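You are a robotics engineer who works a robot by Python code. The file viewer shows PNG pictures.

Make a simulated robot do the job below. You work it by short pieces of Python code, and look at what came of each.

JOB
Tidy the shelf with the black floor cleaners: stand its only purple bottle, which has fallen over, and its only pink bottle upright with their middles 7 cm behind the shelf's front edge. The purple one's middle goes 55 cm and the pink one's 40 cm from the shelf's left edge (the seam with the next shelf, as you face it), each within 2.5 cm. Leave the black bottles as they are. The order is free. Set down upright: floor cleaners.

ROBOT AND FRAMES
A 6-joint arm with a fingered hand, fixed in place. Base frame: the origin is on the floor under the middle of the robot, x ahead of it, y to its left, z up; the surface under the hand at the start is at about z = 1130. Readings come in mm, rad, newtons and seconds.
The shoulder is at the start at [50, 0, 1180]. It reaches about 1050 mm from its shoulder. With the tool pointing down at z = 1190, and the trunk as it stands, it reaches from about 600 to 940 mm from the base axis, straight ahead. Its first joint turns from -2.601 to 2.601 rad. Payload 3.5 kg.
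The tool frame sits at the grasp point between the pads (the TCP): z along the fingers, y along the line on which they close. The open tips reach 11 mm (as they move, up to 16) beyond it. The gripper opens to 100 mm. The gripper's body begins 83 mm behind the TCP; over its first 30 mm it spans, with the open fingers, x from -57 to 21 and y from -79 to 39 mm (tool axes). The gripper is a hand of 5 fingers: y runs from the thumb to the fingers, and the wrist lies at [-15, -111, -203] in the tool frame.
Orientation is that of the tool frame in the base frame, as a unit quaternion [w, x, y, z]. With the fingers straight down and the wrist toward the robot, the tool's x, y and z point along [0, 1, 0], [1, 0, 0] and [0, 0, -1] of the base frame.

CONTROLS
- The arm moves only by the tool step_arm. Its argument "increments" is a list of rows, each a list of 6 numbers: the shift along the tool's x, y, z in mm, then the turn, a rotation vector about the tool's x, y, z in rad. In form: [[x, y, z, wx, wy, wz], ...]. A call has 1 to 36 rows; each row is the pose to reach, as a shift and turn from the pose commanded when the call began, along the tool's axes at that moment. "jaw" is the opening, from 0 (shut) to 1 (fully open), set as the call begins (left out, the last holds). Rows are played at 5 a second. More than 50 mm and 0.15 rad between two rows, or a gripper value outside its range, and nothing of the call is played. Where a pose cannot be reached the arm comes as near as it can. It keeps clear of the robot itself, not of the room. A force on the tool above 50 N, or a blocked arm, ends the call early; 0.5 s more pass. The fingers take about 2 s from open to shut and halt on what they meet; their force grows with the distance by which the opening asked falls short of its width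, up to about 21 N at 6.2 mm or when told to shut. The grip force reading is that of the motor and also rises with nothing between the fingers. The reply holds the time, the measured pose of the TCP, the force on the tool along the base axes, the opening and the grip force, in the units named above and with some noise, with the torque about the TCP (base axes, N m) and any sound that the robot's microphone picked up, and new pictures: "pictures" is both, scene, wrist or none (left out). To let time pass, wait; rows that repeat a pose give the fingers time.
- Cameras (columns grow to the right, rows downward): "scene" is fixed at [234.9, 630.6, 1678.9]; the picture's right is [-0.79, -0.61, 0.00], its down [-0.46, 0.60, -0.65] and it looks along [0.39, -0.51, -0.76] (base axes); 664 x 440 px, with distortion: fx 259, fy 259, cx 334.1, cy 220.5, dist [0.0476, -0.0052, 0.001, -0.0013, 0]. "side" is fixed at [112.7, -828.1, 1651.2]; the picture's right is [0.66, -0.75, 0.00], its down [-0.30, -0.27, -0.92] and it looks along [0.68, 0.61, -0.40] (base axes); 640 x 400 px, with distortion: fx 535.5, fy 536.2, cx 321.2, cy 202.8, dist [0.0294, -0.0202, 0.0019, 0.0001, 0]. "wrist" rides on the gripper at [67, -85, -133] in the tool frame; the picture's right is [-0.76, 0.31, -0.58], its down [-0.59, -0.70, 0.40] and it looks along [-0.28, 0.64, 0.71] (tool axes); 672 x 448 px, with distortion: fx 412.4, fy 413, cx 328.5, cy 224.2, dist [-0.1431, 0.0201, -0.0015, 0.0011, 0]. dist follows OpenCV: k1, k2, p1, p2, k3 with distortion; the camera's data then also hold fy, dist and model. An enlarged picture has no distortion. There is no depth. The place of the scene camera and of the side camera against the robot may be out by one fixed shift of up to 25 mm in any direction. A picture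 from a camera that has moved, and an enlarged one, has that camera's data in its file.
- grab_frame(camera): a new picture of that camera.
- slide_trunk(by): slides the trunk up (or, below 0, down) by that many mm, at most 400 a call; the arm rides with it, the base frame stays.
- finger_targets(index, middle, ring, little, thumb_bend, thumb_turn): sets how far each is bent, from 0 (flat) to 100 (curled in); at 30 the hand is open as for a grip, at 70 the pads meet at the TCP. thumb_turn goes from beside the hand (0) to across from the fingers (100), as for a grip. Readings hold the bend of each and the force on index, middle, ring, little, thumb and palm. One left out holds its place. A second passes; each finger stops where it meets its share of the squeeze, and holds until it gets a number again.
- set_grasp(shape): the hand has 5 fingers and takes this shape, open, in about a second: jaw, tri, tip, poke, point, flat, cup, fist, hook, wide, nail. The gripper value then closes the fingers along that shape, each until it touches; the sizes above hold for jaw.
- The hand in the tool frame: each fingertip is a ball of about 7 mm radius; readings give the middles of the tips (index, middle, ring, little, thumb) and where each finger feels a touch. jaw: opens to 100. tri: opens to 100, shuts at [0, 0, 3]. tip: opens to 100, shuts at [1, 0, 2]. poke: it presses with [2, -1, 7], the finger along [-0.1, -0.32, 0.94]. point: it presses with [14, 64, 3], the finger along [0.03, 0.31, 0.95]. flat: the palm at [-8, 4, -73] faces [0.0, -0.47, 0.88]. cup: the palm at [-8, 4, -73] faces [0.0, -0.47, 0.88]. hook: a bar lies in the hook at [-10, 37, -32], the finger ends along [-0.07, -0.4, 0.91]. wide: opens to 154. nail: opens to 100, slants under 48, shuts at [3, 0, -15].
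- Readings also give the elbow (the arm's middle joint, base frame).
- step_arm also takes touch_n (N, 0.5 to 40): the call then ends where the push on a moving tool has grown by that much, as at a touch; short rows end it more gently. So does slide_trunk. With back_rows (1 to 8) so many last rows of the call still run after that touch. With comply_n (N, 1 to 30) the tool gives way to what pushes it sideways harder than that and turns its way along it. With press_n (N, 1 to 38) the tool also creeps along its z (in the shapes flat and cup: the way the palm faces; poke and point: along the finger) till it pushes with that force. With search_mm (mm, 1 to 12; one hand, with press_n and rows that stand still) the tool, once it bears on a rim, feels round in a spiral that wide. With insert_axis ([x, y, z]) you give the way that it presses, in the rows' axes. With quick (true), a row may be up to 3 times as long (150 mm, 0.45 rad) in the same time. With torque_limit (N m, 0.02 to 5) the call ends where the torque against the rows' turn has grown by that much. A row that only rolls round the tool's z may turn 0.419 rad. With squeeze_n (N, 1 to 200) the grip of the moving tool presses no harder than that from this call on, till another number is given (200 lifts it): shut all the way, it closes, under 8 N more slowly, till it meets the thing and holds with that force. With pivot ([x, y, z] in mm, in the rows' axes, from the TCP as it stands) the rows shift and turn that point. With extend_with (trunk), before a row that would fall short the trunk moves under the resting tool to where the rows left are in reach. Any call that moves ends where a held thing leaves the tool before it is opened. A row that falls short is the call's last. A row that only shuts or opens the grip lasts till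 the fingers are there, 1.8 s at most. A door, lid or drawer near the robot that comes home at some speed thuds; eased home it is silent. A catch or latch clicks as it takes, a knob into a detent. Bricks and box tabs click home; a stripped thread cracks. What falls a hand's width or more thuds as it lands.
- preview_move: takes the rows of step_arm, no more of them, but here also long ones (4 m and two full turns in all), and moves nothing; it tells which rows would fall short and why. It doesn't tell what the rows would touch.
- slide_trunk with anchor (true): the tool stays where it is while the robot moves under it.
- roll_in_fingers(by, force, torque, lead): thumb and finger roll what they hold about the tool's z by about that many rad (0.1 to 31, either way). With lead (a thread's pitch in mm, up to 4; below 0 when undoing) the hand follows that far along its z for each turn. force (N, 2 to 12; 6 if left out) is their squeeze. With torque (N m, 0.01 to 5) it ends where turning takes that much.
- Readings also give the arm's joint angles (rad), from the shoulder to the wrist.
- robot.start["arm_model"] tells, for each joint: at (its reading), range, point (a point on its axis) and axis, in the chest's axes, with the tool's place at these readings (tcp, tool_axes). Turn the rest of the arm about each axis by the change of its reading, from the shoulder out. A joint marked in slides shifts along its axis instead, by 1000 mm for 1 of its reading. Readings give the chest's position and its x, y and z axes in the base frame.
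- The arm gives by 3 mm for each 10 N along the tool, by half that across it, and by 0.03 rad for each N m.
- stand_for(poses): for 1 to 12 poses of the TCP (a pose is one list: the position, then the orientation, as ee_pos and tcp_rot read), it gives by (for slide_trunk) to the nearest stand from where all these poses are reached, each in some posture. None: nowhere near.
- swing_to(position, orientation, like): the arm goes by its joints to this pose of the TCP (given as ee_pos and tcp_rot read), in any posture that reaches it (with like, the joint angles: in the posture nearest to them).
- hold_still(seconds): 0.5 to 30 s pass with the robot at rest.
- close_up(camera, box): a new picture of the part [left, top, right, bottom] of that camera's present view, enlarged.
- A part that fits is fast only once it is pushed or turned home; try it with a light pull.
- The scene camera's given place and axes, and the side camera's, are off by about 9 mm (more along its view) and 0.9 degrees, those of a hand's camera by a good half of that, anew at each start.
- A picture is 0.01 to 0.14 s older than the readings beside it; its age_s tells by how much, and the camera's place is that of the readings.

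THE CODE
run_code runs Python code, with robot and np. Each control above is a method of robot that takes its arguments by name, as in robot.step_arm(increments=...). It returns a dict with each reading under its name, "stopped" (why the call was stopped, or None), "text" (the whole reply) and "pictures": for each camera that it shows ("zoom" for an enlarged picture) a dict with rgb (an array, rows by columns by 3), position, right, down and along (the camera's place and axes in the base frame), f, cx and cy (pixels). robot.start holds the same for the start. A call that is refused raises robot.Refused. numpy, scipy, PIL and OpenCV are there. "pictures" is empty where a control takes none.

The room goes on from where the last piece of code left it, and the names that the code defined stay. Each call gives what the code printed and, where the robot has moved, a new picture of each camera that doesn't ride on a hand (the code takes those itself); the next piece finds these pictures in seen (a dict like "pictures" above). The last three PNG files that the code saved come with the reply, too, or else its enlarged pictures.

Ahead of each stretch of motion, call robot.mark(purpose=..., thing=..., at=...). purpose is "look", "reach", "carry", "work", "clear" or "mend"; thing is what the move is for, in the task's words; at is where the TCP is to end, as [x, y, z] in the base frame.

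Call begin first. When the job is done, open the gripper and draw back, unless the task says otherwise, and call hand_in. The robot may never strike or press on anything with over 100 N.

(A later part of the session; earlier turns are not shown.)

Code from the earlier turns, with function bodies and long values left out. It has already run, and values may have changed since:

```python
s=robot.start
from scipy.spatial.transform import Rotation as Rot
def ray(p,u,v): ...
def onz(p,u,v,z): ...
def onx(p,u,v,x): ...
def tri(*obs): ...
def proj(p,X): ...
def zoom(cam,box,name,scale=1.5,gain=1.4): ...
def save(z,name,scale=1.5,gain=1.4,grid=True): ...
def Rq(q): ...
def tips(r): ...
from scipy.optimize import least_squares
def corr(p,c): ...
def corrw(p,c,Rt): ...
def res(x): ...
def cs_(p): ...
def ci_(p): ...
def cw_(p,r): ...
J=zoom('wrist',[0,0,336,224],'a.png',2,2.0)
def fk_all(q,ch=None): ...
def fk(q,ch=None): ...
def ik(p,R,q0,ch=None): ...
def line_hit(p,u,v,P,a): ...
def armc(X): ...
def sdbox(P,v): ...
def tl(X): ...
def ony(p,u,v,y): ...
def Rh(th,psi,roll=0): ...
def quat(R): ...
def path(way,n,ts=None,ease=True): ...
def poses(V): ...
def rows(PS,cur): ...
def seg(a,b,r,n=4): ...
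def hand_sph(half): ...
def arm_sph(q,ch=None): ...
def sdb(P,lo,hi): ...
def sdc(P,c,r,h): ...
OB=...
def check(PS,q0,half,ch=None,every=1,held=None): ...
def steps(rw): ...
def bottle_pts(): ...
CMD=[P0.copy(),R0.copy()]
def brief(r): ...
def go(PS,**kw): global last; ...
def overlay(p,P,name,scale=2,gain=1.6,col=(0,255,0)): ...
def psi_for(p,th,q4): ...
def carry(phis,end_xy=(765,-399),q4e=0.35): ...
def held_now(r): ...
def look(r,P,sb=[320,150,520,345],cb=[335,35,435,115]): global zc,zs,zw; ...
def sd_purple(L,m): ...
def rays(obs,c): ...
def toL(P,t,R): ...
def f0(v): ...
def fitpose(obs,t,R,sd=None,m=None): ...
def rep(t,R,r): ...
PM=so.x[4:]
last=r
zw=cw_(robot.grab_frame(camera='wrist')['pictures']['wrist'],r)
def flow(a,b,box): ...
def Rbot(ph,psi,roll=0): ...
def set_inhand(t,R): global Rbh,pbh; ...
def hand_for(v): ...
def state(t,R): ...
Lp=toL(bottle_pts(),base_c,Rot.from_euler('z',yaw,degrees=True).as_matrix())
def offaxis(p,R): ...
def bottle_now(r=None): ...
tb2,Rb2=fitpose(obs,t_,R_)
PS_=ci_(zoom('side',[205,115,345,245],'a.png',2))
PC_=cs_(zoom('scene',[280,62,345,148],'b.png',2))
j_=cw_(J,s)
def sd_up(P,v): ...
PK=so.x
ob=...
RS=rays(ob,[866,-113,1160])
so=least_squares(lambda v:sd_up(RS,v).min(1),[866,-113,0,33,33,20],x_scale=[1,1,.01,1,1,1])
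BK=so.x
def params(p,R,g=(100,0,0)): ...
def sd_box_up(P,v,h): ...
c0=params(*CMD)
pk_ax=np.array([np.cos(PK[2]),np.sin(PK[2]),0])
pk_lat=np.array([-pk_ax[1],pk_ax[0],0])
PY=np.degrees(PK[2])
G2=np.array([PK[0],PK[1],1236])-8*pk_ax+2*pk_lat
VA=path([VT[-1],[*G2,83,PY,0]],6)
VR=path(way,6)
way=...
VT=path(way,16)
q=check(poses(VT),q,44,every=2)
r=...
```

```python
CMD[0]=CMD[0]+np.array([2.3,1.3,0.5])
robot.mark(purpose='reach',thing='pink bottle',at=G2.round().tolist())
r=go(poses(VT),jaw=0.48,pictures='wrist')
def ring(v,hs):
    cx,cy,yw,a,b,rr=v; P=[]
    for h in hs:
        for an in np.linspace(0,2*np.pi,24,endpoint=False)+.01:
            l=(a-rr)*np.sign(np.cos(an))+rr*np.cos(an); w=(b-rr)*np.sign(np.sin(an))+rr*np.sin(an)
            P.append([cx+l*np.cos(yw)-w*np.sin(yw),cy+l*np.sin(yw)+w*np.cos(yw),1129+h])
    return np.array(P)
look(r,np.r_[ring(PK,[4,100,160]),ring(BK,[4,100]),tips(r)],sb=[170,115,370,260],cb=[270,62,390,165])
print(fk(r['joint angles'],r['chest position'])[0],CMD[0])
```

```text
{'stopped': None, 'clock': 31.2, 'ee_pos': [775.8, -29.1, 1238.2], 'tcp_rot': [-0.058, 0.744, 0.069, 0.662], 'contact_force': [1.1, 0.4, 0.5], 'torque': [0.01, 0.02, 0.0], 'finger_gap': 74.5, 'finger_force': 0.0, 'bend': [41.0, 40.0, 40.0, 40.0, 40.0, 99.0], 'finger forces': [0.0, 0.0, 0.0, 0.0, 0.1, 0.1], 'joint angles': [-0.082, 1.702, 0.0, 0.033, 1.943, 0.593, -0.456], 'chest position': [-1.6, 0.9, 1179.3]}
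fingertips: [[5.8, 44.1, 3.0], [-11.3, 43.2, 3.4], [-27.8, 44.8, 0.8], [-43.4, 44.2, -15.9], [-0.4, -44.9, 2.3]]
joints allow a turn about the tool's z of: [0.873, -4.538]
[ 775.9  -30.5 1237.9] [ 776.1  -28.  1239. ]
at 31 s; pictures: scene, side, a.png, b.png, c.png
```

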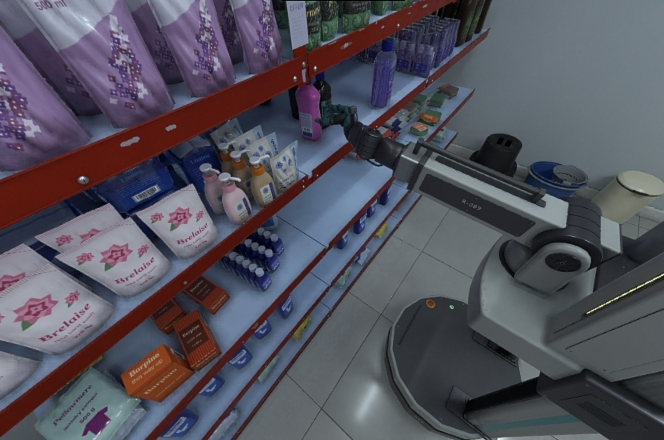

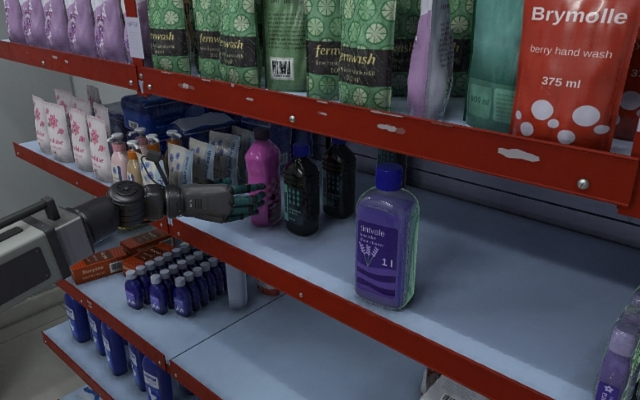

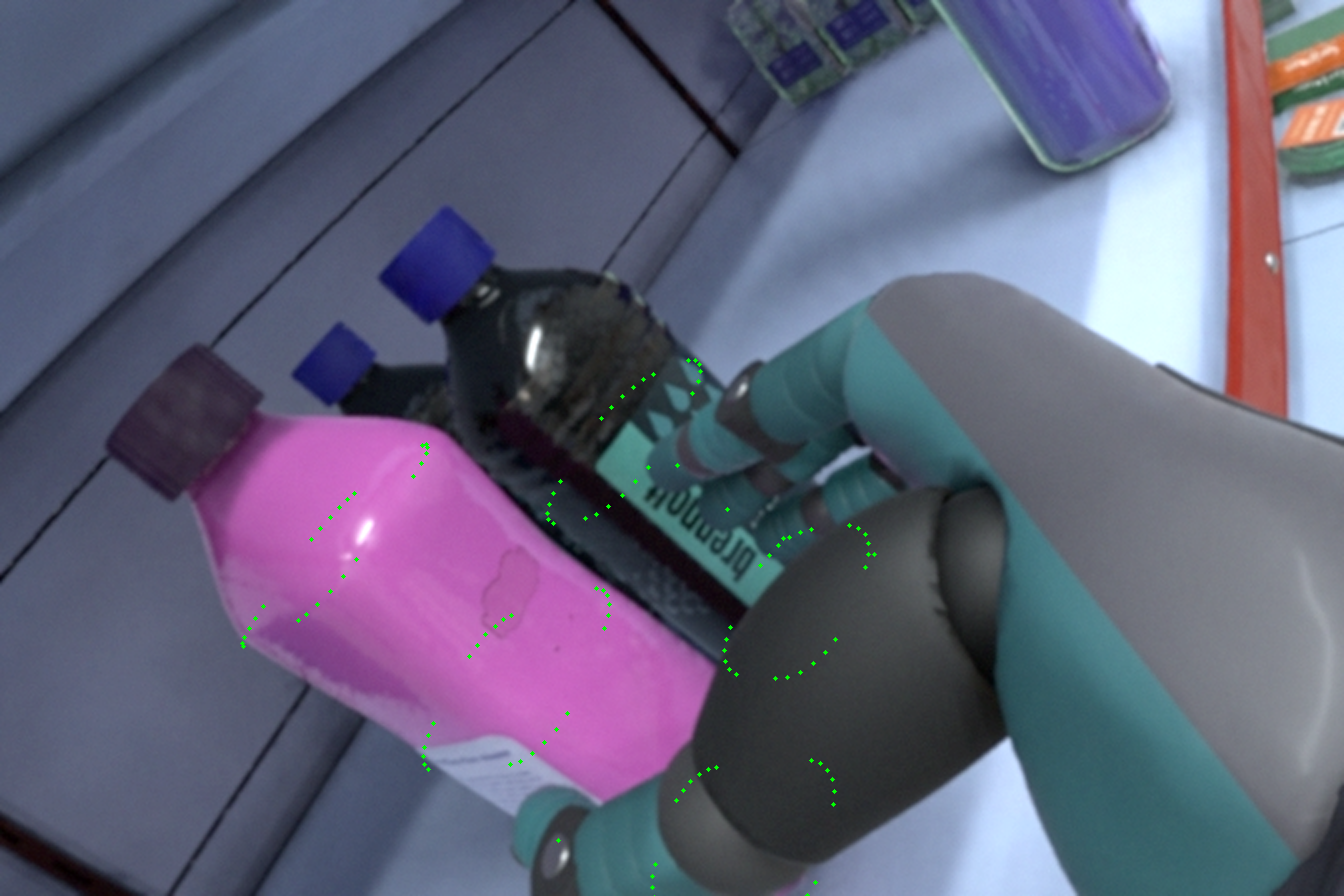

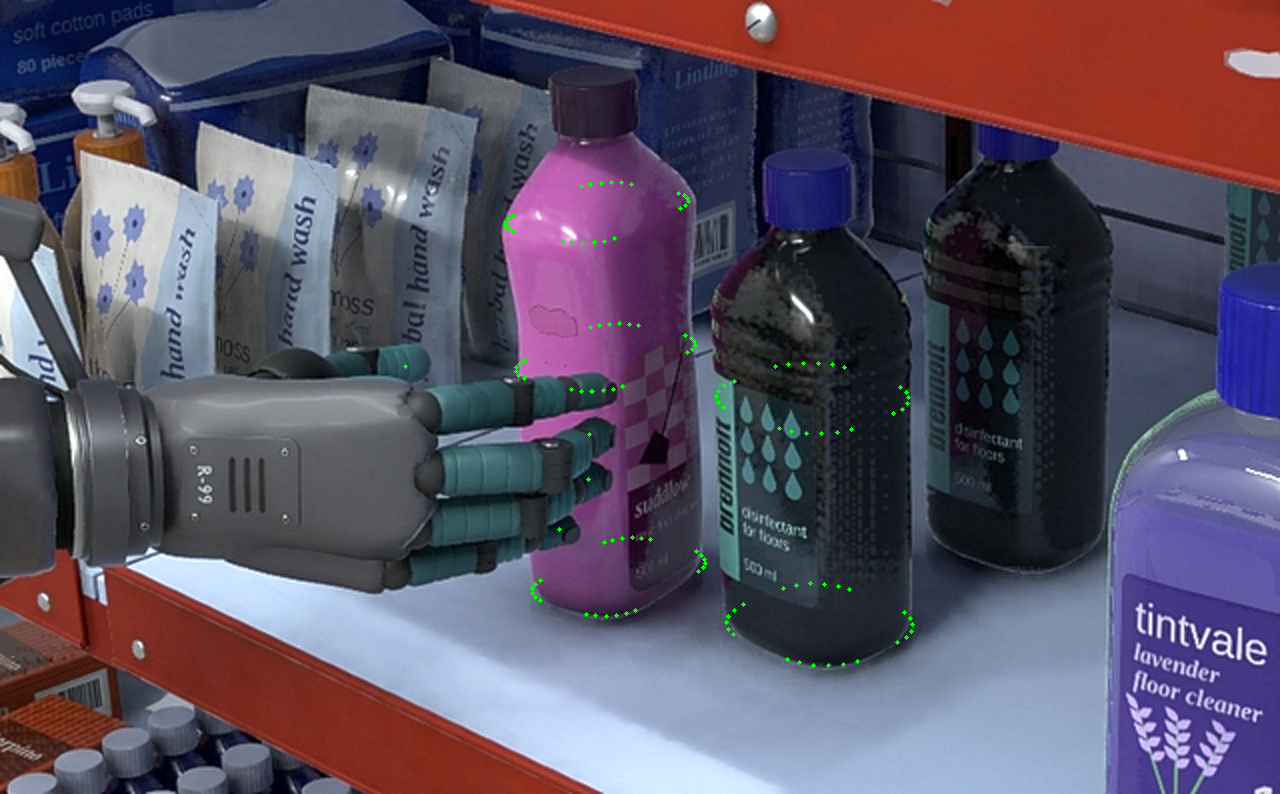

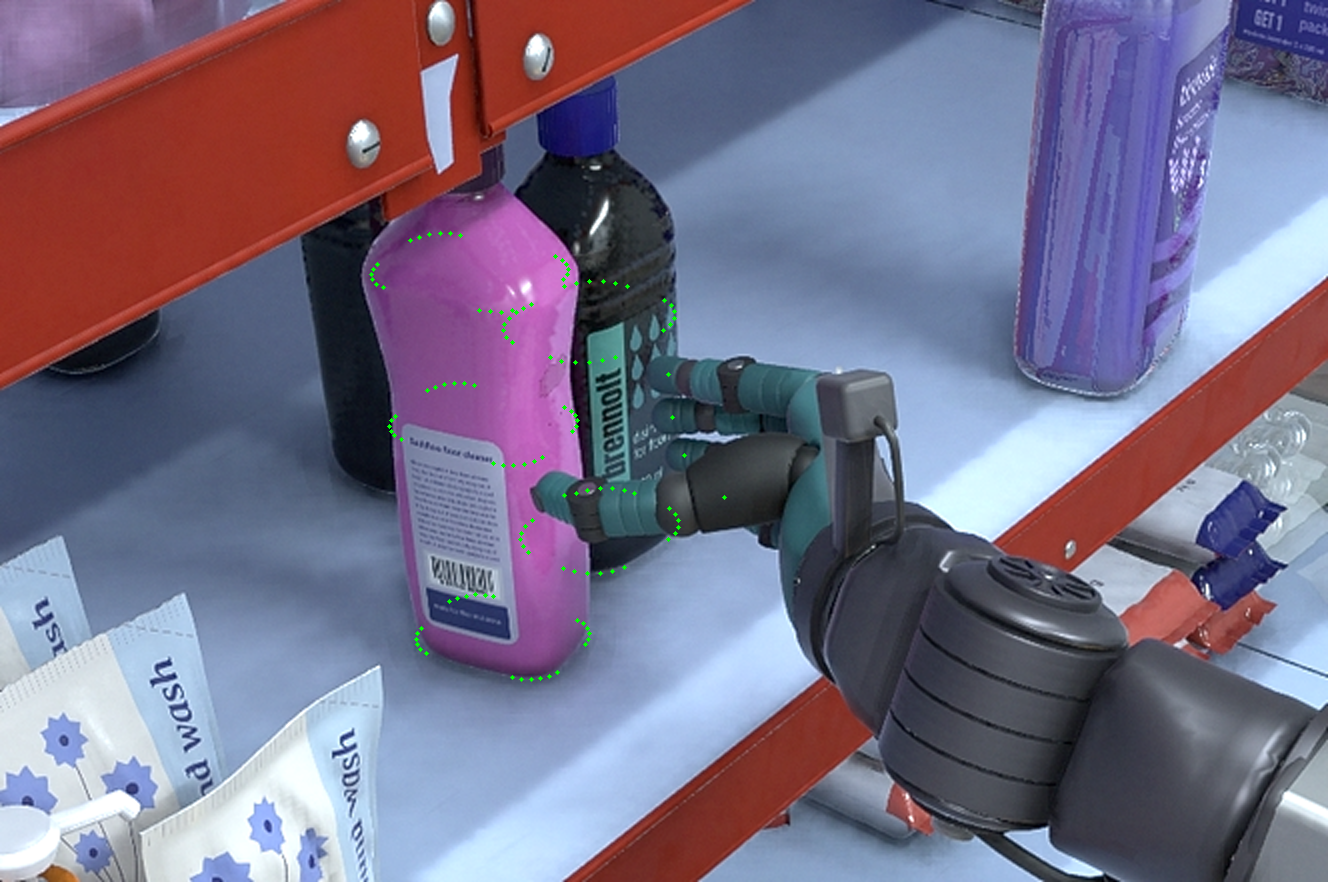

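```python
CMD[0]=CMD[0]+np.array([-.2,-1.5,-.8])
G2=np.array([PK[0],PK[1],1237])-5*pk_ax+2*pk_lat
robot.mark(purpose='reach',thing='pink bottle',at=G2.round().tolist())
VA=path([[*CMD[0],83,PY,0],[*G2,83,PY,0]],7); check(poses(VA)[-1:],last['joint angles'],45)
r=go(poses(VA))
if not r['stopped'] and max(r['finger forces'])<0.5:
    r=go([tuple(CMD)]*4,jaw=0,pictures='wrist')
look(r,np.r_[ring(PK,[4,100,160]),ring(BK,[4,100]),tips(r)],sb=[170,115,370,260],cb=[270,62,390,165])
```

```text
0 [ 836.  -19. 1237.] w [ 616.   54. 1247.] [-0.1, 1.69, 0.09, 1.92, 0.6, -0.43] dq 0.06 {'black': 7, 'pink': 5} 
{'stopped': None, 'clock': 33.1, 'ee_pos': [834.8, -17.1, 1237.3], 'tcp_rot': [-0.058, 0.744, 0.069, 0.662], 'contact_force': [-0.4, 0.9, 0.5], 'torque': [-0.01, -0.01, 0.0], 'finger_gap': 74.5, 'finger_force': 0.1, 'bend': [41.0, 40.0, 40.0, 40.0, 40.0, 99.0], 'finger forces': [0.1, 0.1, 0.0, 0.0, 0.1, 0.0], 'joint angles': [-0.094, 1.686, 0.0, 0.093, 1.913, 0.6, -0.422], 'chest position': [-1.5, 1.0, 1179.3]}
fingertips: [[5.8, 44.1, 3.0], [-11.3, 43.2, 3.4], [-27.8, 44.8, 0.8], [-43.4, 44.2, -15.9], [-0.4, -44.9, 2.3]]
joints allow a turn about the tool's z of: [0.873, -4.538]
{'stopped': None, 'clock': 36.4, 'ee_pos': [835.0, -17.4, 1236.9], 'tcp_rot': [-0.058, 0.744, 0.069, 0.662], 'contact_force': [-0.8, -0.7, 0.0], 'torque': [-0.03, -0.03, 0.0], 'finger_gap': 52.0, 'finger_force': 21.4, 'bend': [47.0, 49.0, 49.0, 43.0, 53.0, 100.0], 'finger forces': [8.9, 5.4, 2.5, 0.1, 16.3, 0.0], 'joint angles': [-0.094, 1.686, 0.0, 0.093, 1.911, 0.599, -0.419], 'chest position': [-1.4, 0.8, 1179.3]}
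mean force: [-0.01, -0.82, 0.01]
fingertips: [[6.7, 35.0, 3.9], [-10.7, 34.1, 3.0], [-28.2, 34.1, -0.7], [-42.5, 42.3, -14.6], [0.6, -27.6, 2.7]]
touch: [[6.2, 28.5, -12.9], [-11.7, 29.7, 4.0], [-28.3, 28.8, -0.2], -, [0.8, -23.2, 2.3]]
joints allow a turn about the tool's z of: [0.873, -4.538]
at 36 s; pictures: scene, side, a.png, b.png, c.png
```

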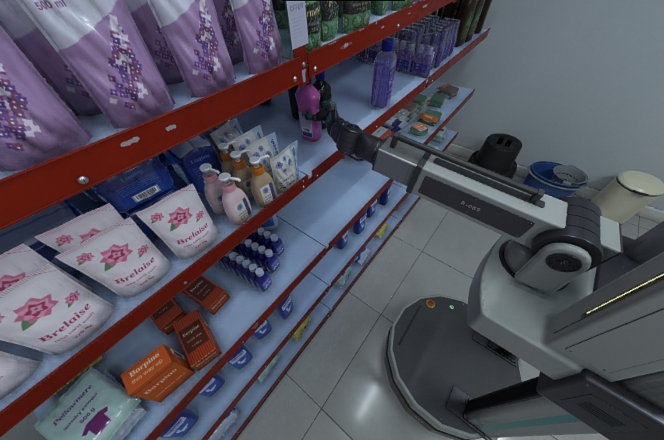

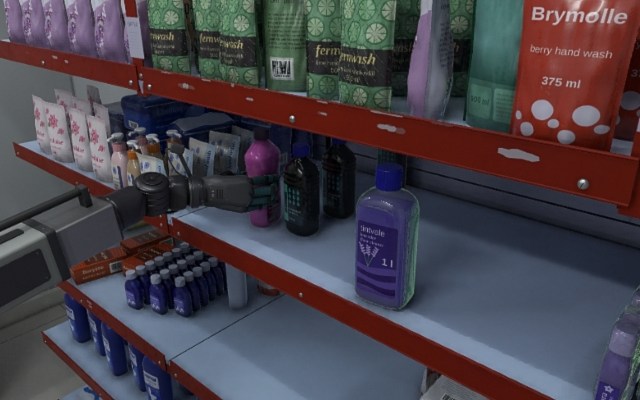

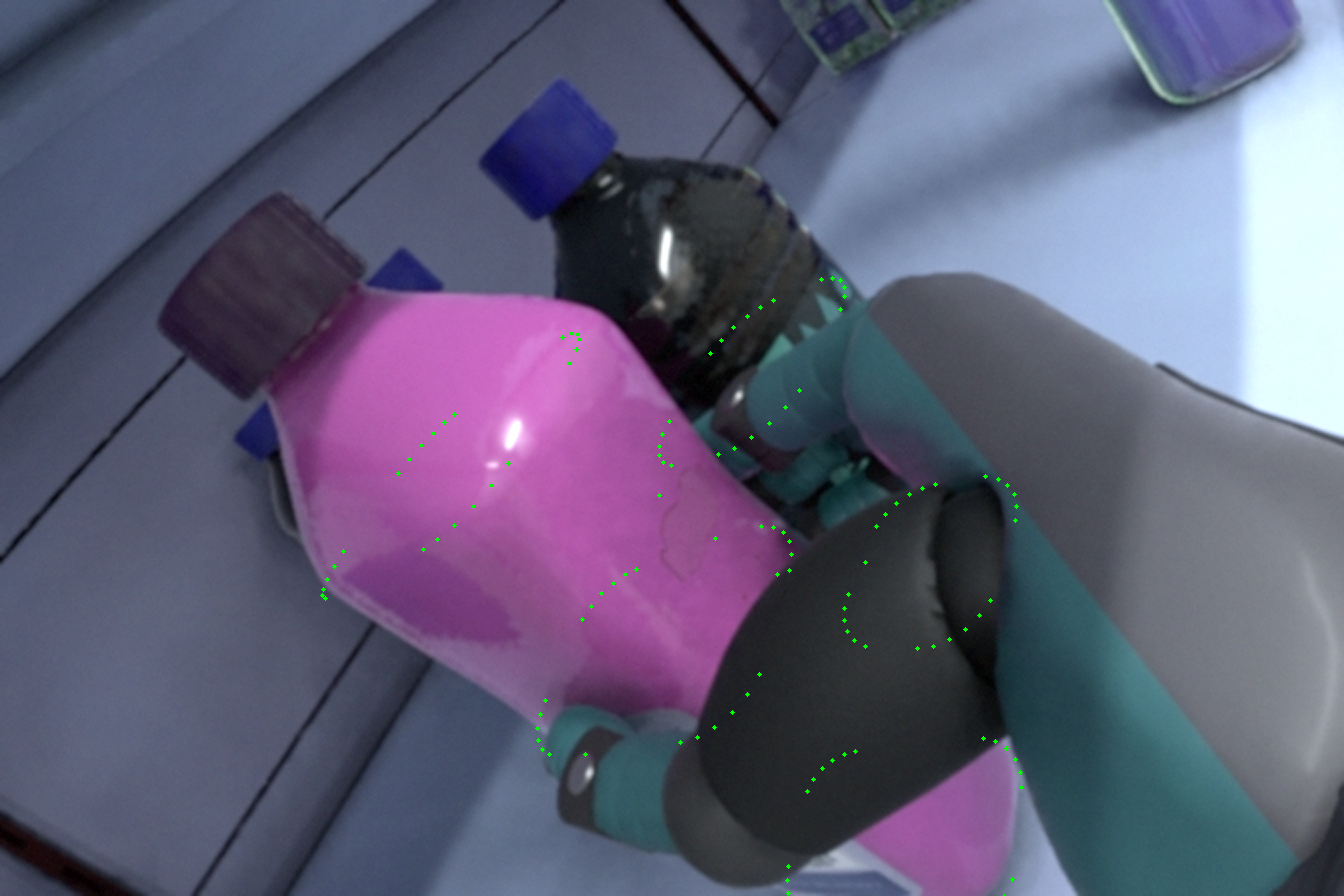

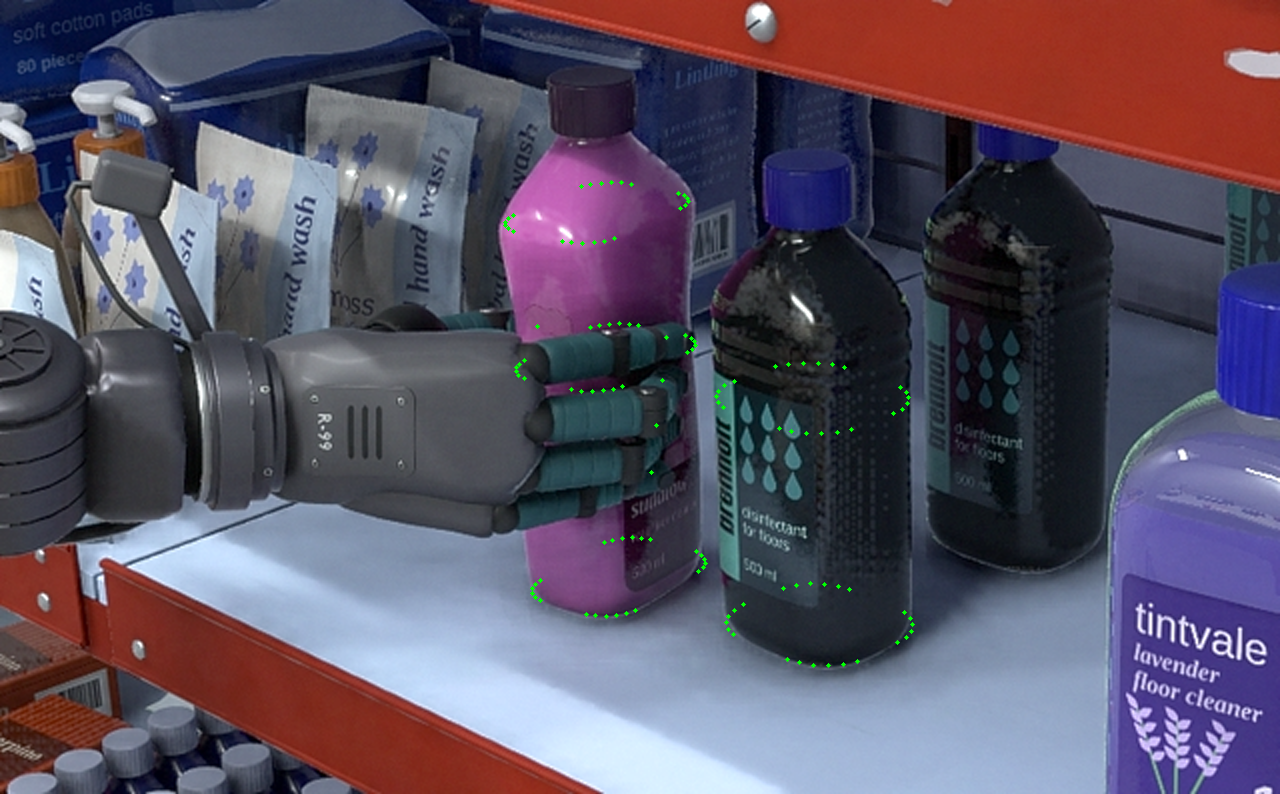

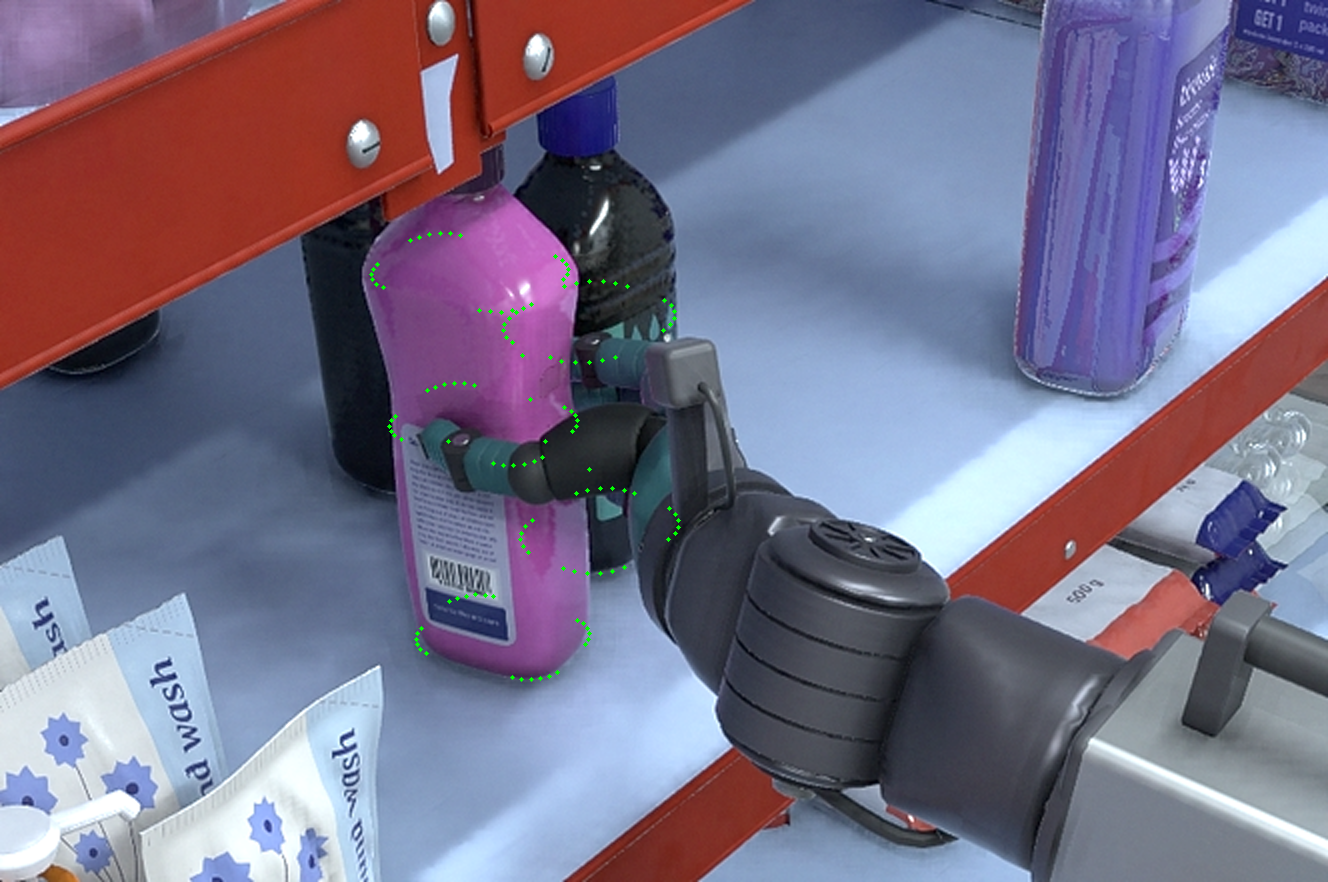

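```python
Pm=np.array(last['ee_pos']); Rm=CMD[1]; CMD[0]=CMD[0]+0.8*(Pm-CMD[0]); zg=CMD[0][2]
heldk=(ring(PK,[0,100,160,213])-CMD[0])@Rm; kc=Rm.T@(np.array([PK[0],PK[1],1129])-CMD[0])
Pk=np.array([770.5,-247,1129.])-Rh(83,0)@kc; print(Pk)
way=[[*CMD[0],83,PY,0],[*(CMD[0]-6*pk_ax+[0,0,11]),83,PY,0],[790,-30,zg+17,83,7,0],[766,-75,zg+18,83,2,0],[763,-160,zg+18,83,0,0],[Pk[0],Pk[1]+8,zg+14,83,0,0],[Pk[0],Pk[1],zg+7,83,0,0]]
VK=path(way,20); del OB['pink']
check(poses(VK),last['joint angles'],36,held=heldk,every=2)
print([int(OB['black'](p+heldk@R.T).min()) for p,R in poses(VK)])
print(steps(rows(poses(VK),CMD)))
```

```text
[ 764.6 -243.6 1236.9]
0 [ 832.  -18. 1245.] w [ 612.   55. 1255.] [-0.1, 1.7, 0.09, 1.94, 0.61, -0.45] dq 0.03 {'black': 18}  held low 8 lip 96 top 1350
2 [ 816.  -22. 1251.] w [ 597.   54. 1261.] [-0.1, 1.72, 0.08, 1.95, 0.63, -0.47] dq 0.02 {'black': 22}  held low 14 lip 80 top 1356
4 [ 790.  -30. 1254.] w [ 575.   56. 1264.] [-0.11, 1.73, 0.05, 1.93, 0.68, -0.45] dq 0.03 {'black': 36}  held low 17 lip 54 top 1359
6 [ 772.  -54. 1255.] w [ 562.   45. 1265.] [-0.09, 1.73, 0.04, 1.91, 0.72, -0.44] dq 0.02 {}  held low 18 lip 37 top 1360
8 [ 765.  -86. 1255.] w [ 559.   19. 1265.] [-0.04, 1.74, 0.04, 1.92, 0.71, -0.45] dq 0.03 {}  held low 18 lip 30 top 1360
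10 [ 764. -122. 1255.] w [ 559.  -12. 1265.] [0.02, 1.74, 0.04, 1.95, 0.67, -0.47] dq 0.03 {}  held low 18 lip 29 top 1360
12 [ 763. -158. 1255.] w [ 560.  -47. 1265.] [0.09, 1.74, 0.04, 1.99, 0.62, -0.51] dq 0.03 {}  held low 18 lip 28 top 1360
14 [ 764. -191. 1254.] w [ 560.  -80. 1264.] [0.15, 1.73, 0.04, 2.04, 0.56, -0.55] dq 0.03 {}  held low 17 lip 28 top 1359
16 [ 764. -219. 1253.] w [ 561. -108. 1263.] [0.21, 1.73, 0.05, 2.08, 0.51, -0.59] dq 0.02 {}  held low 16 lip 29 top 1358
18 [ 765. -238. 1250.] w [ 561. -127. 1260.] [0.24, 1.72, 0.05, 2.1, 0.48, -0.62] dq 0.01 {}  held low 13 lip 29 top 1355
19 [ 765. -244. 1244.] w [ 561. -132. 1254.] [0.25, 1.71, 0.05, 2.1, 0.46, -0.61] dq 0.01 {}  held low 7 lip 29 top 1349
[35, 34, 32, 32, 33, 31, 28, 26, 25, 26, 27, 28, 32, 40, 50, 60, 70, 79, 85, 90]
(np.float64(18.2), 0.030943106244405248)
at 36 s; pictures: none, as the robot has not moved
```

```python
robot.mark(purpose='carry',thing='pink bottle',at=Pk.round().tolist())
wk=zw
r=go(poses(VK),pictures='wrist')
Hh=np.array(r['ee_pos'])+heldk@Rq(r['tcp_rot']).T
look(r,np.r_[Hh,ring(BK,[4,100])],sb=[230,125,440,320],cb=[300,35,420,140])
print(flow(wk,zw,(75,95,190,205)),flow(wk,zw,(325,228,360,295)))
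```

```text
{'stopped': None, 'clock': 41.4, 'ee_pos': [767.5, -244.4, 1244.6], 'tcp_rot': [0.002, 0.749, 0.0, 0.662], 'contact_force': [0.2, 0.0, -5.1], 'torque': [0.01, -0.01, 0.0], 'finger_gap': 51.8, 'finger_force': 20.5, 'bend': [47.0, 49.0, 49.0, 45.0, 53.0, 100.0], 'finger forces': [8.3, 5.3, 2.3, 0.0, 15.9, 0.0], 'joint angles': [0.253, 1.71, 0.0, 0.056, 2.094, 0.464, -0.607], 'chest position': [-0.0, -0.3, 1179.1]}
fingertips: [[5.2, 35.3, 4.2], [-10.7, 34.1, 3.0], [-28.2, 34.1, -0.7], [-43.0, 40.5, -14.9], [0.0, -27.5, 2.3]]
touch: [[6.4, 29.0, -12.7], [-11.3, 28.2, 2.7], [-28.7, 29.3, -0.2], -, [-0.5, -23.3, 2.5]]
joints allow a turn about the tool's z of: [0.698, -0.349]
(-7, 1, 0.77) (0, 2, 0.91)
at 41 s; pictures: scene, side, a.png, b.png, c.png
```

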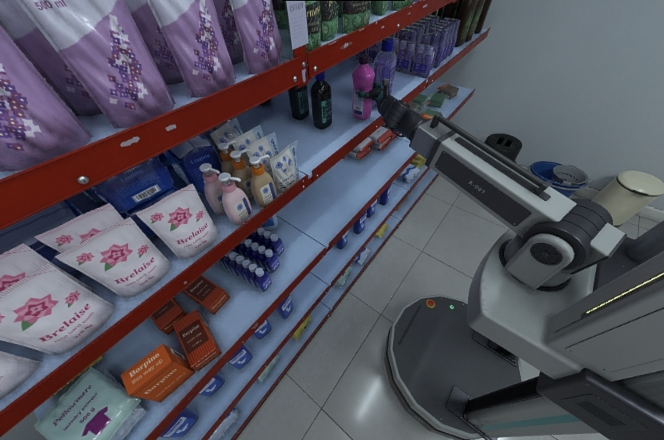

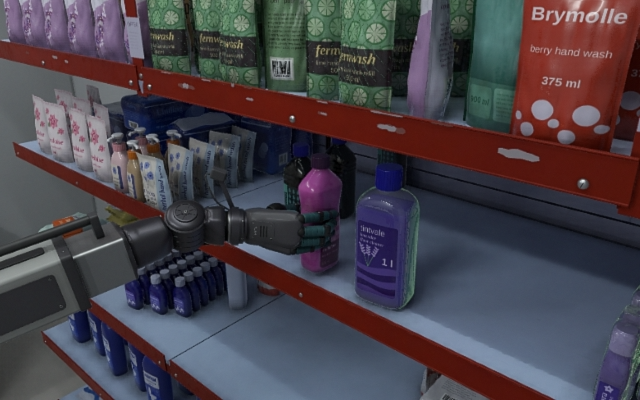

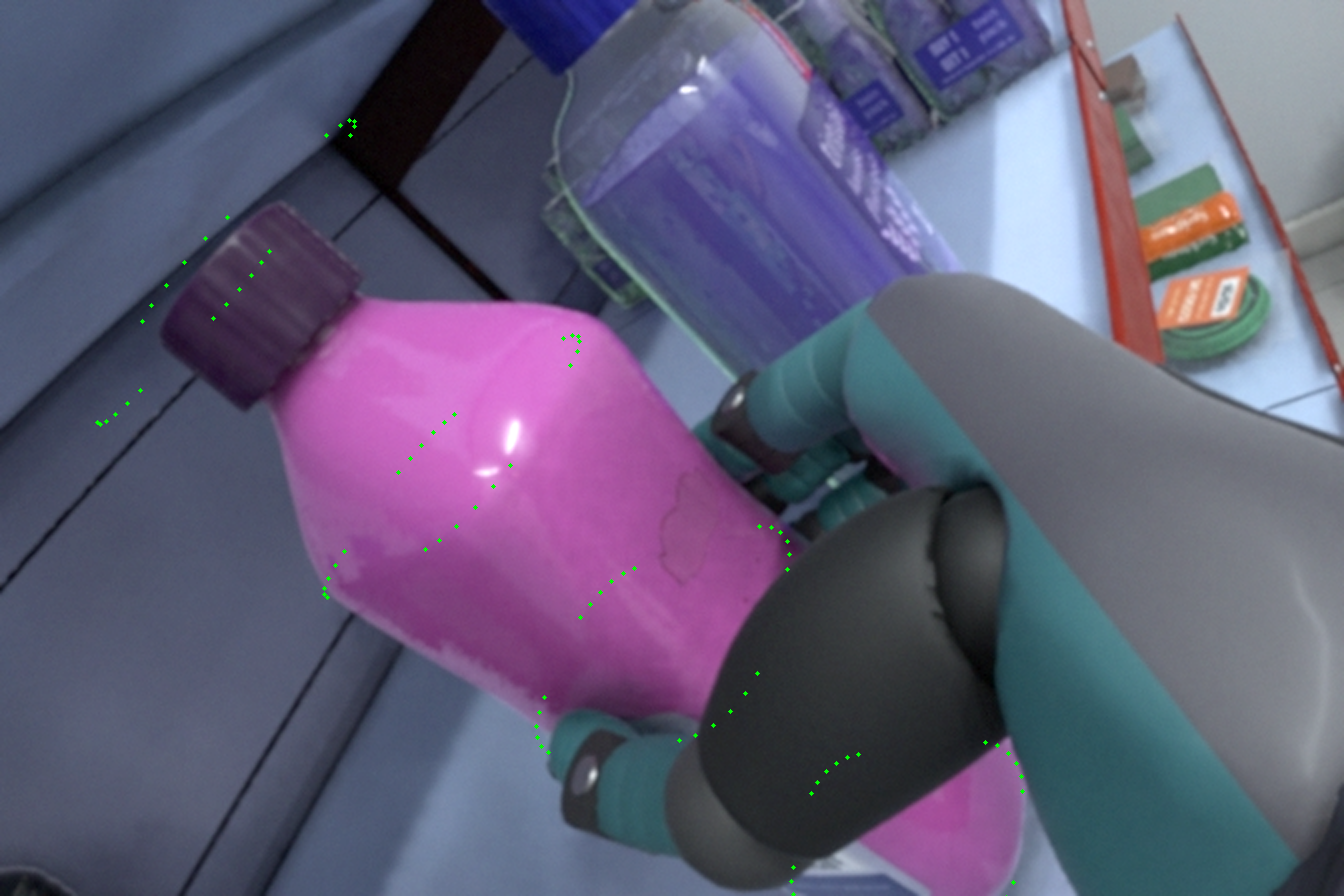

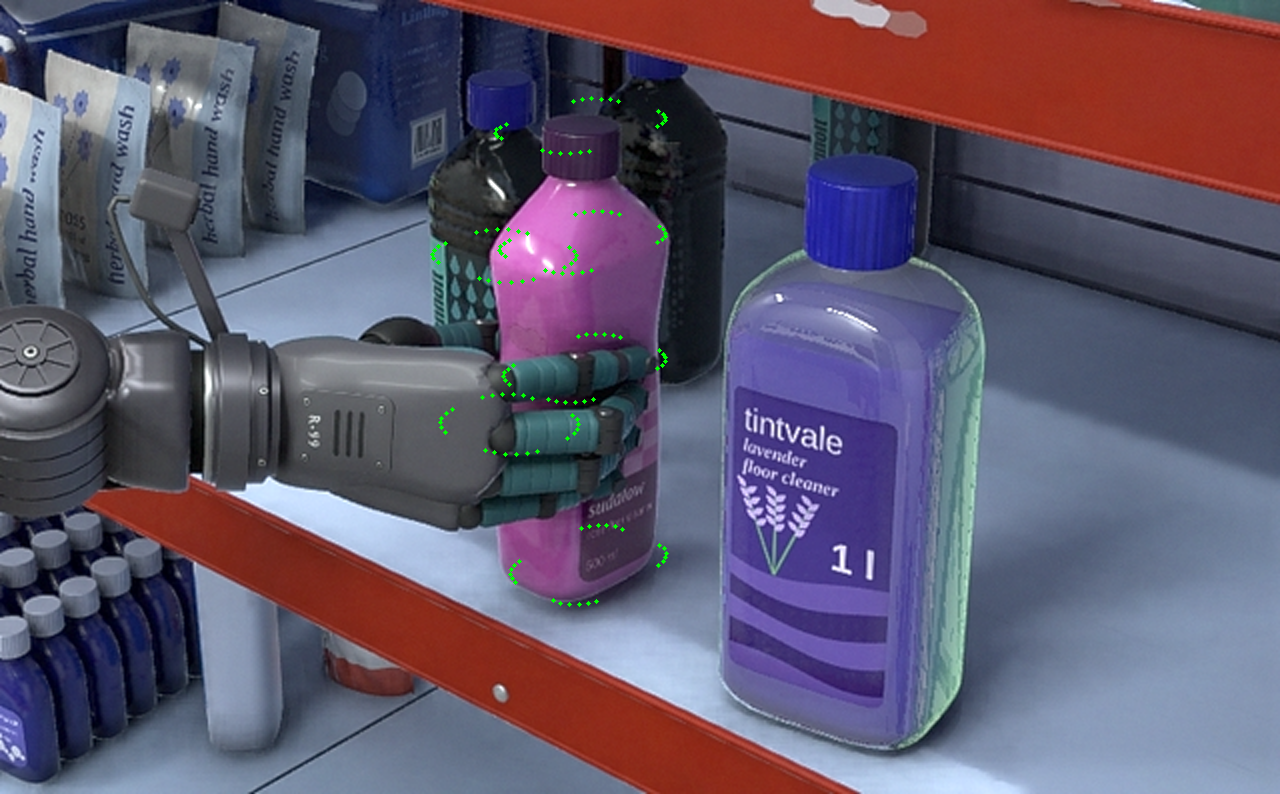

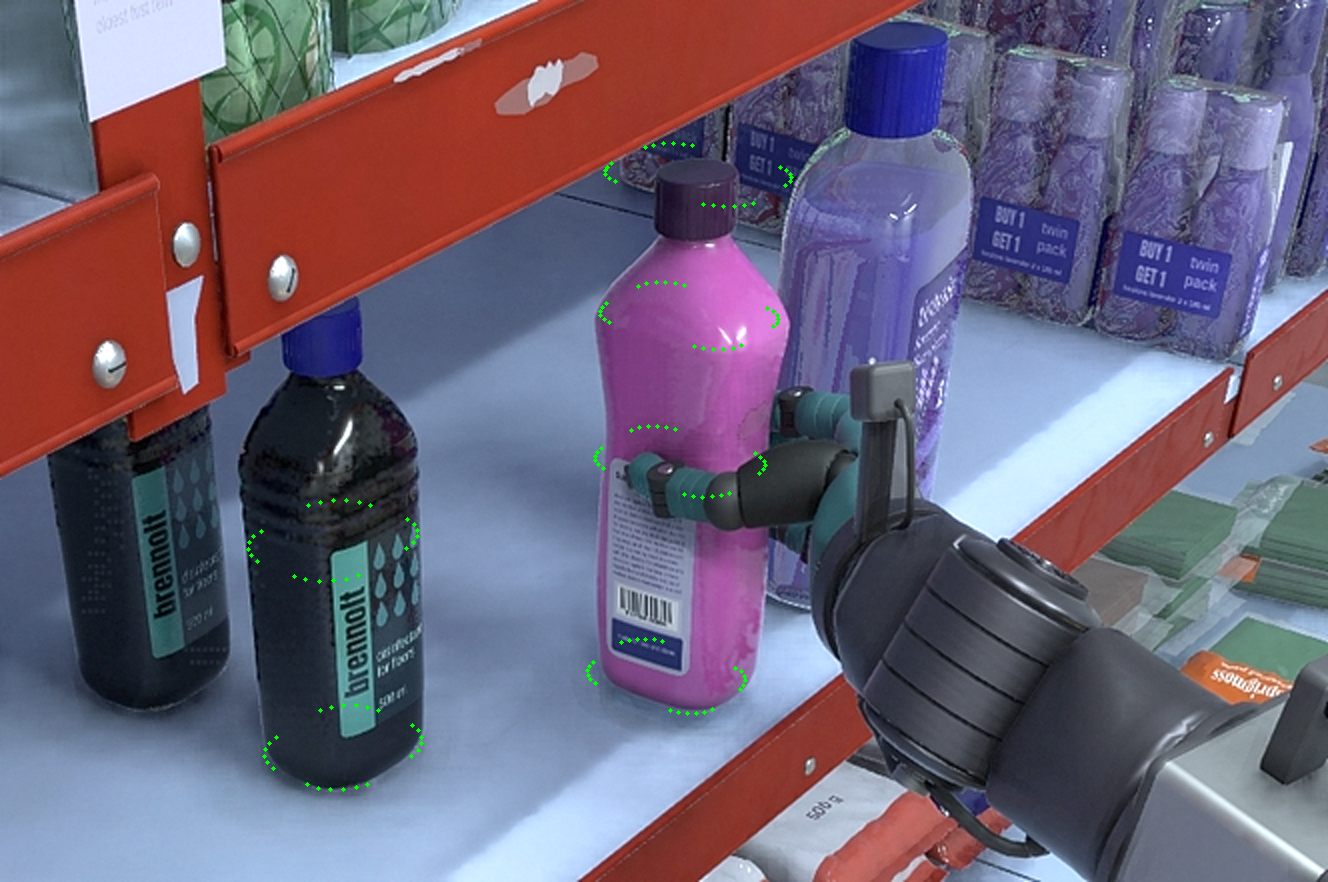

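```python
print('cap',tri((zs,290,63),(zc,348,86)))
p0=CMD[0].copy(); R_=CMD[1]
r=go([(p0-[0,0,d],R_) for d in(3,5.5,7.5,9,10)],touch_n=4)
```

```text
cap (array([ 773.6, -247.4, 1349.5]), [0.7, 0.7])
{'stopped': "stopped in row 5: the force on the tool changed by as much as was asked; the commanded pose now lies on the row's line, as far along as the tool got", 'clock': 43.0, 'ee_pos': [763.6, -244.9, 1238.0], 'tcp_rot': [0.003, 0.749, 0.001, 0.663], 'contact_force': [0.9, -0.7, -3.7], 'torque': [0.0, -0.03, 0.02], 'finger_gap': 51.8, 'finger_force': 20.5, 'bend': [47.0, 49.0, 49.0, 45.0, 53.0, 100.0], 'finger forces': [8.4, 5.0, 2.2, 0.0, 16.1, 0.1], 'joint angles': [0.255, 1.698, 0.0, 0.054, 2.073, 0.456, -0.585], 'chest position': [-0.2, -0.2, 1179.0]}
fingertips: [[5.2, 35.3, 4.2], [-10.7, 34.1, 3.0], [-28.2, 34.1, -0.7], [-41.7, 39.8, -15.3], [0.0, -27.5, 2.3]]
touch: [[7.6, 29.2, -14.0], [-10.9, 28.8, 2.9], [-27.5, 28.8, 0.4], -, [0.2, -23.3, 1.7]]
joints allow a turn about the tool's z of: [0.698, -0.349]
stopped in row 5: the force on the tool changed by as much as was asked; the commanded pose now lies on the row's line, as far along as the tool got
at 43 s; pictures: scene, side
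```

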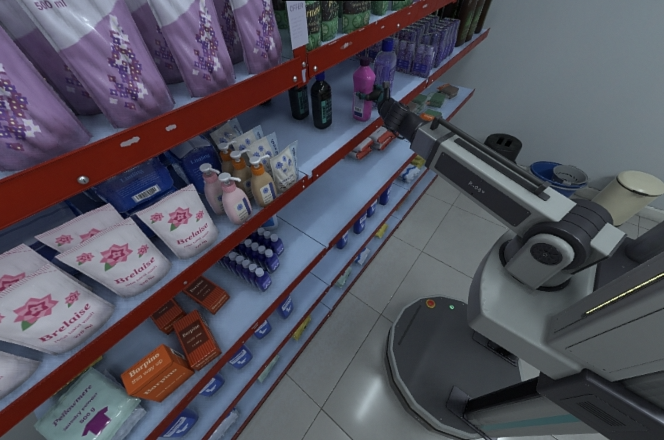

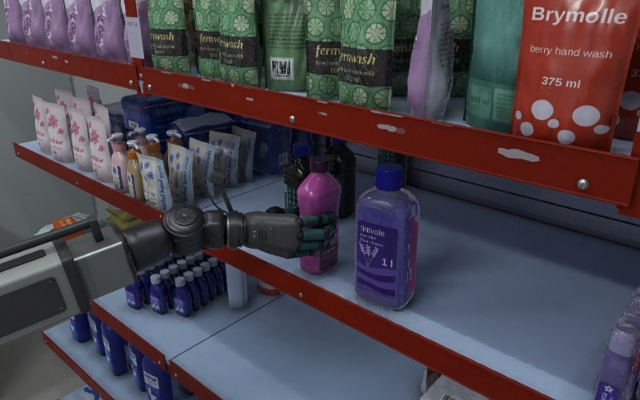

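```python
PK2=np.array([771,-247,0.0,*PK[3:]]); OB['pink']=lambda P:sd_box_up(P,PK2,215)
c1=params(CMD[0]-[0,0,1],CMD[1],(83,0,0))
way=[c1,[722,-245,1245,79,-2,0],[680,-245,1266,69,-5,0],[640,-245,1290,57,-8,0]]
VE=path(way,10); check(poses(VE),last['joint angles'],56)
pv=robot.preview_move(increments=rows(poses(VE),CMD)); print(pv['text'])
r=go([(c1[:3],CMD[1])])
robot.mark(purpose='clear',thing='pink bottle',at=[640,-245,1290])
r=go([tuple(CMD)],jaw=0.65)
if pv['text'].startswith('every row') and r['finger_gap']>90 and max(r['finger forces'])<0.5:
    r=go(poses(VE),pictures='wrist')
    look(r,np.r_[ring(PK2,[4,100]),ring(BK,[4,100])],sb=[230,125,440,320],cb=[290,30,420,140])
```

```text
0 [ 754. -245. 1238.] w [ 552. -132. 1250.] [0.25, 1.7, 0.04, 2.09, 0.47, -0.61] dq 0.02 {'purple': 40, 'pink': 16} 
1 [ 740. -245. 1240.] w [ 539. -130. 1256.] [0.26, 1.72, 0.03, 2.14, 0.49, -0.67] dq 0.06 {'purple': 42, 'pink': 20} 
2 [ 725. -245. 1244.] w [ 526. -128. 1267.] [0.26, 1.74, 0.02, 2.21, 0.53, -0.75] dq 0.08 {'pink': 27} 
3 [ 709. -245. 1250.] w [ 515. -123. 1282.] [0.26, 1.78, 0.01, 2.27, 0.6, -0.85] dq 0.09 {'pink': 35} 
4 [ 694. -245. 1258.] w [ 504. -120. 1303.] [0.26, 1.83, 0.01, 2.35, 0.69, -0.97] dq 0.12 {'pink': 44} 
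5 [ 680. -245. 1266.] w [ 495. -117. 1325.] [0.25, 1.88, 0.0, 2.41, 0.78, -1.07] dq 0.11 {} 
6 [ 666. -245. 1274.] w [ 489. -114. 1345.] [0.25, 1.92, 0.0, 2.45, 0.87, -1.15] dq 0.09 {} 
7 [ 655. -245. 1280.] w [ 484. -112. 1363.] [0.25, 1.96, 0.0, 2.48, 0.96, -1.22] dq 0.08 {} 
8 [ 646. -245. 1286.] w [ 481. -111. 1378.] [0.25, 1.99, 0.01, 2.49, 1.03, -1.27] dq 0.07 {} 
9 [ 640. -245. 1290.] w [ 479. -110. 1388.] [0.25, 2.01, 0.01, 2.5, 1.07, -1.3] dq 0.05 {} 
every row is in reach
fingertips at the last pose, as now bent (base frame): [[643.0, -281.0, 1291.0], [634.0, -278.0, 1278.0], [622.0, -277.0, 1266.0], [601.0, -280.0, 1262.0], [647.0, -218.0, 1288.0]]
{'stopped': None, 'clock': 43.3, 'ee_pos': [764.0, -244.6, 1236.9], 'tcp_rot': [0.003, 0.749, 0.001, 0.663], 'contact_force': [-1.7, 0.0, -1.8], 'torque': [-0.05, 0.0, -0.01], 'finger_gap': 51.8, 'finger_force': 20.7, 'bend': [47.0, 49.0, 49.0, 45.0, 53.0, 100.0], 'finger forces': [8.5, 5.5, 2.5, 0.0, 15.9, 0.1], 'joint angles': [0.253, 1.698, 0.0, 0.054, 2.068, 0.457, -0.581], 'chest position': [-0.4, -0.3, 1179.1]}
fingertips: [[6.3, 34.9, 3.0], [-10.7, 34.1, 3.0], [-28.2, 34.1, -0.7], [-41.7, 39.8, -15.3], [0.0, -27.5, 2.3]]
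touch: [[6.4, 29.5, -14.2], [-11.0, 29.3, 2.9], [-28.0, 29.0, -0.4], -, [-0.8, -23.0, 1.1]]
joints allow a turn about the tool's z of: [0.698, -0.349]
{'stopped': None, 'clock': 46.0, 'ee_pos': [764.7, -244.1, 1235.5], 'tcp_rot': [0.002, 0.749, 0.0, 0.663], 'contact_force': [0.5, -0.6, -0.3], 'torque': [-0.04, 0.0, -0.01], 'finger_gap': 100.3, 'finger_force': 0.1, 'bend': [30.0, 30.0, 29.0, 31.0, 28.0, 98.0], 'finger forces': [0.1, 0.0, 0.1, 0.0, 0.0, 0.0], 'joint angles': [0.253, 1.693, 0.0, 0.054, 2.065, 0.456, -0.574], 'chest position': [-0.5, -0.2, 1179.1]}
mean force: [-0.28, -0.09, -0.1]
fingertips: [[5.6, 56.4, 0.6], [-10.6, 57.3, 3.6], [-27.9, 57.9, 0.4], [-42.4, 53.7, -21.5], [-0.4, -57.6, 2.7]]
joints allow a turn about the tool's z of: [0.698, -0.349]
{'stopped': None, 'clock': 48.5, 'ee_pos': [641.9, -245.6, 1289.9], 'tcp_rot': [0.029, 0.876, -0.062, 0.478], 'contact_force': [0.4, 0.7, -0.2], 'torque': [0.0, 0.03, 0.02], 'finger_gap': 100.3, 'finger_force': 0.0, 'bend': [30.0, 30.0, 29.0, 31.0, 28.0, 98.0], 'finger forces': [0.0, 0.1, 0.0, 0.1, 0.0, 0.0], 'joint angles': [0.255, 2.007, 0.0, 0.01, 2.513, 1.066, -1.3], 'chest position': [-0.5, 1.7, 1179.7]}
fingertips: [[5.6, 56.4, 0.6], [-10.6, 57.3, 3.6], [-27.9, 57.9, 0.4], [-42.4, 53.7, -21.5], [-0.4, -57.6, 2.7]]
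joints allow a turn about the tool's z of: [0.873, 0.0]
at 48 s; pictures: scene, side, a.png, b.png, c.png
```

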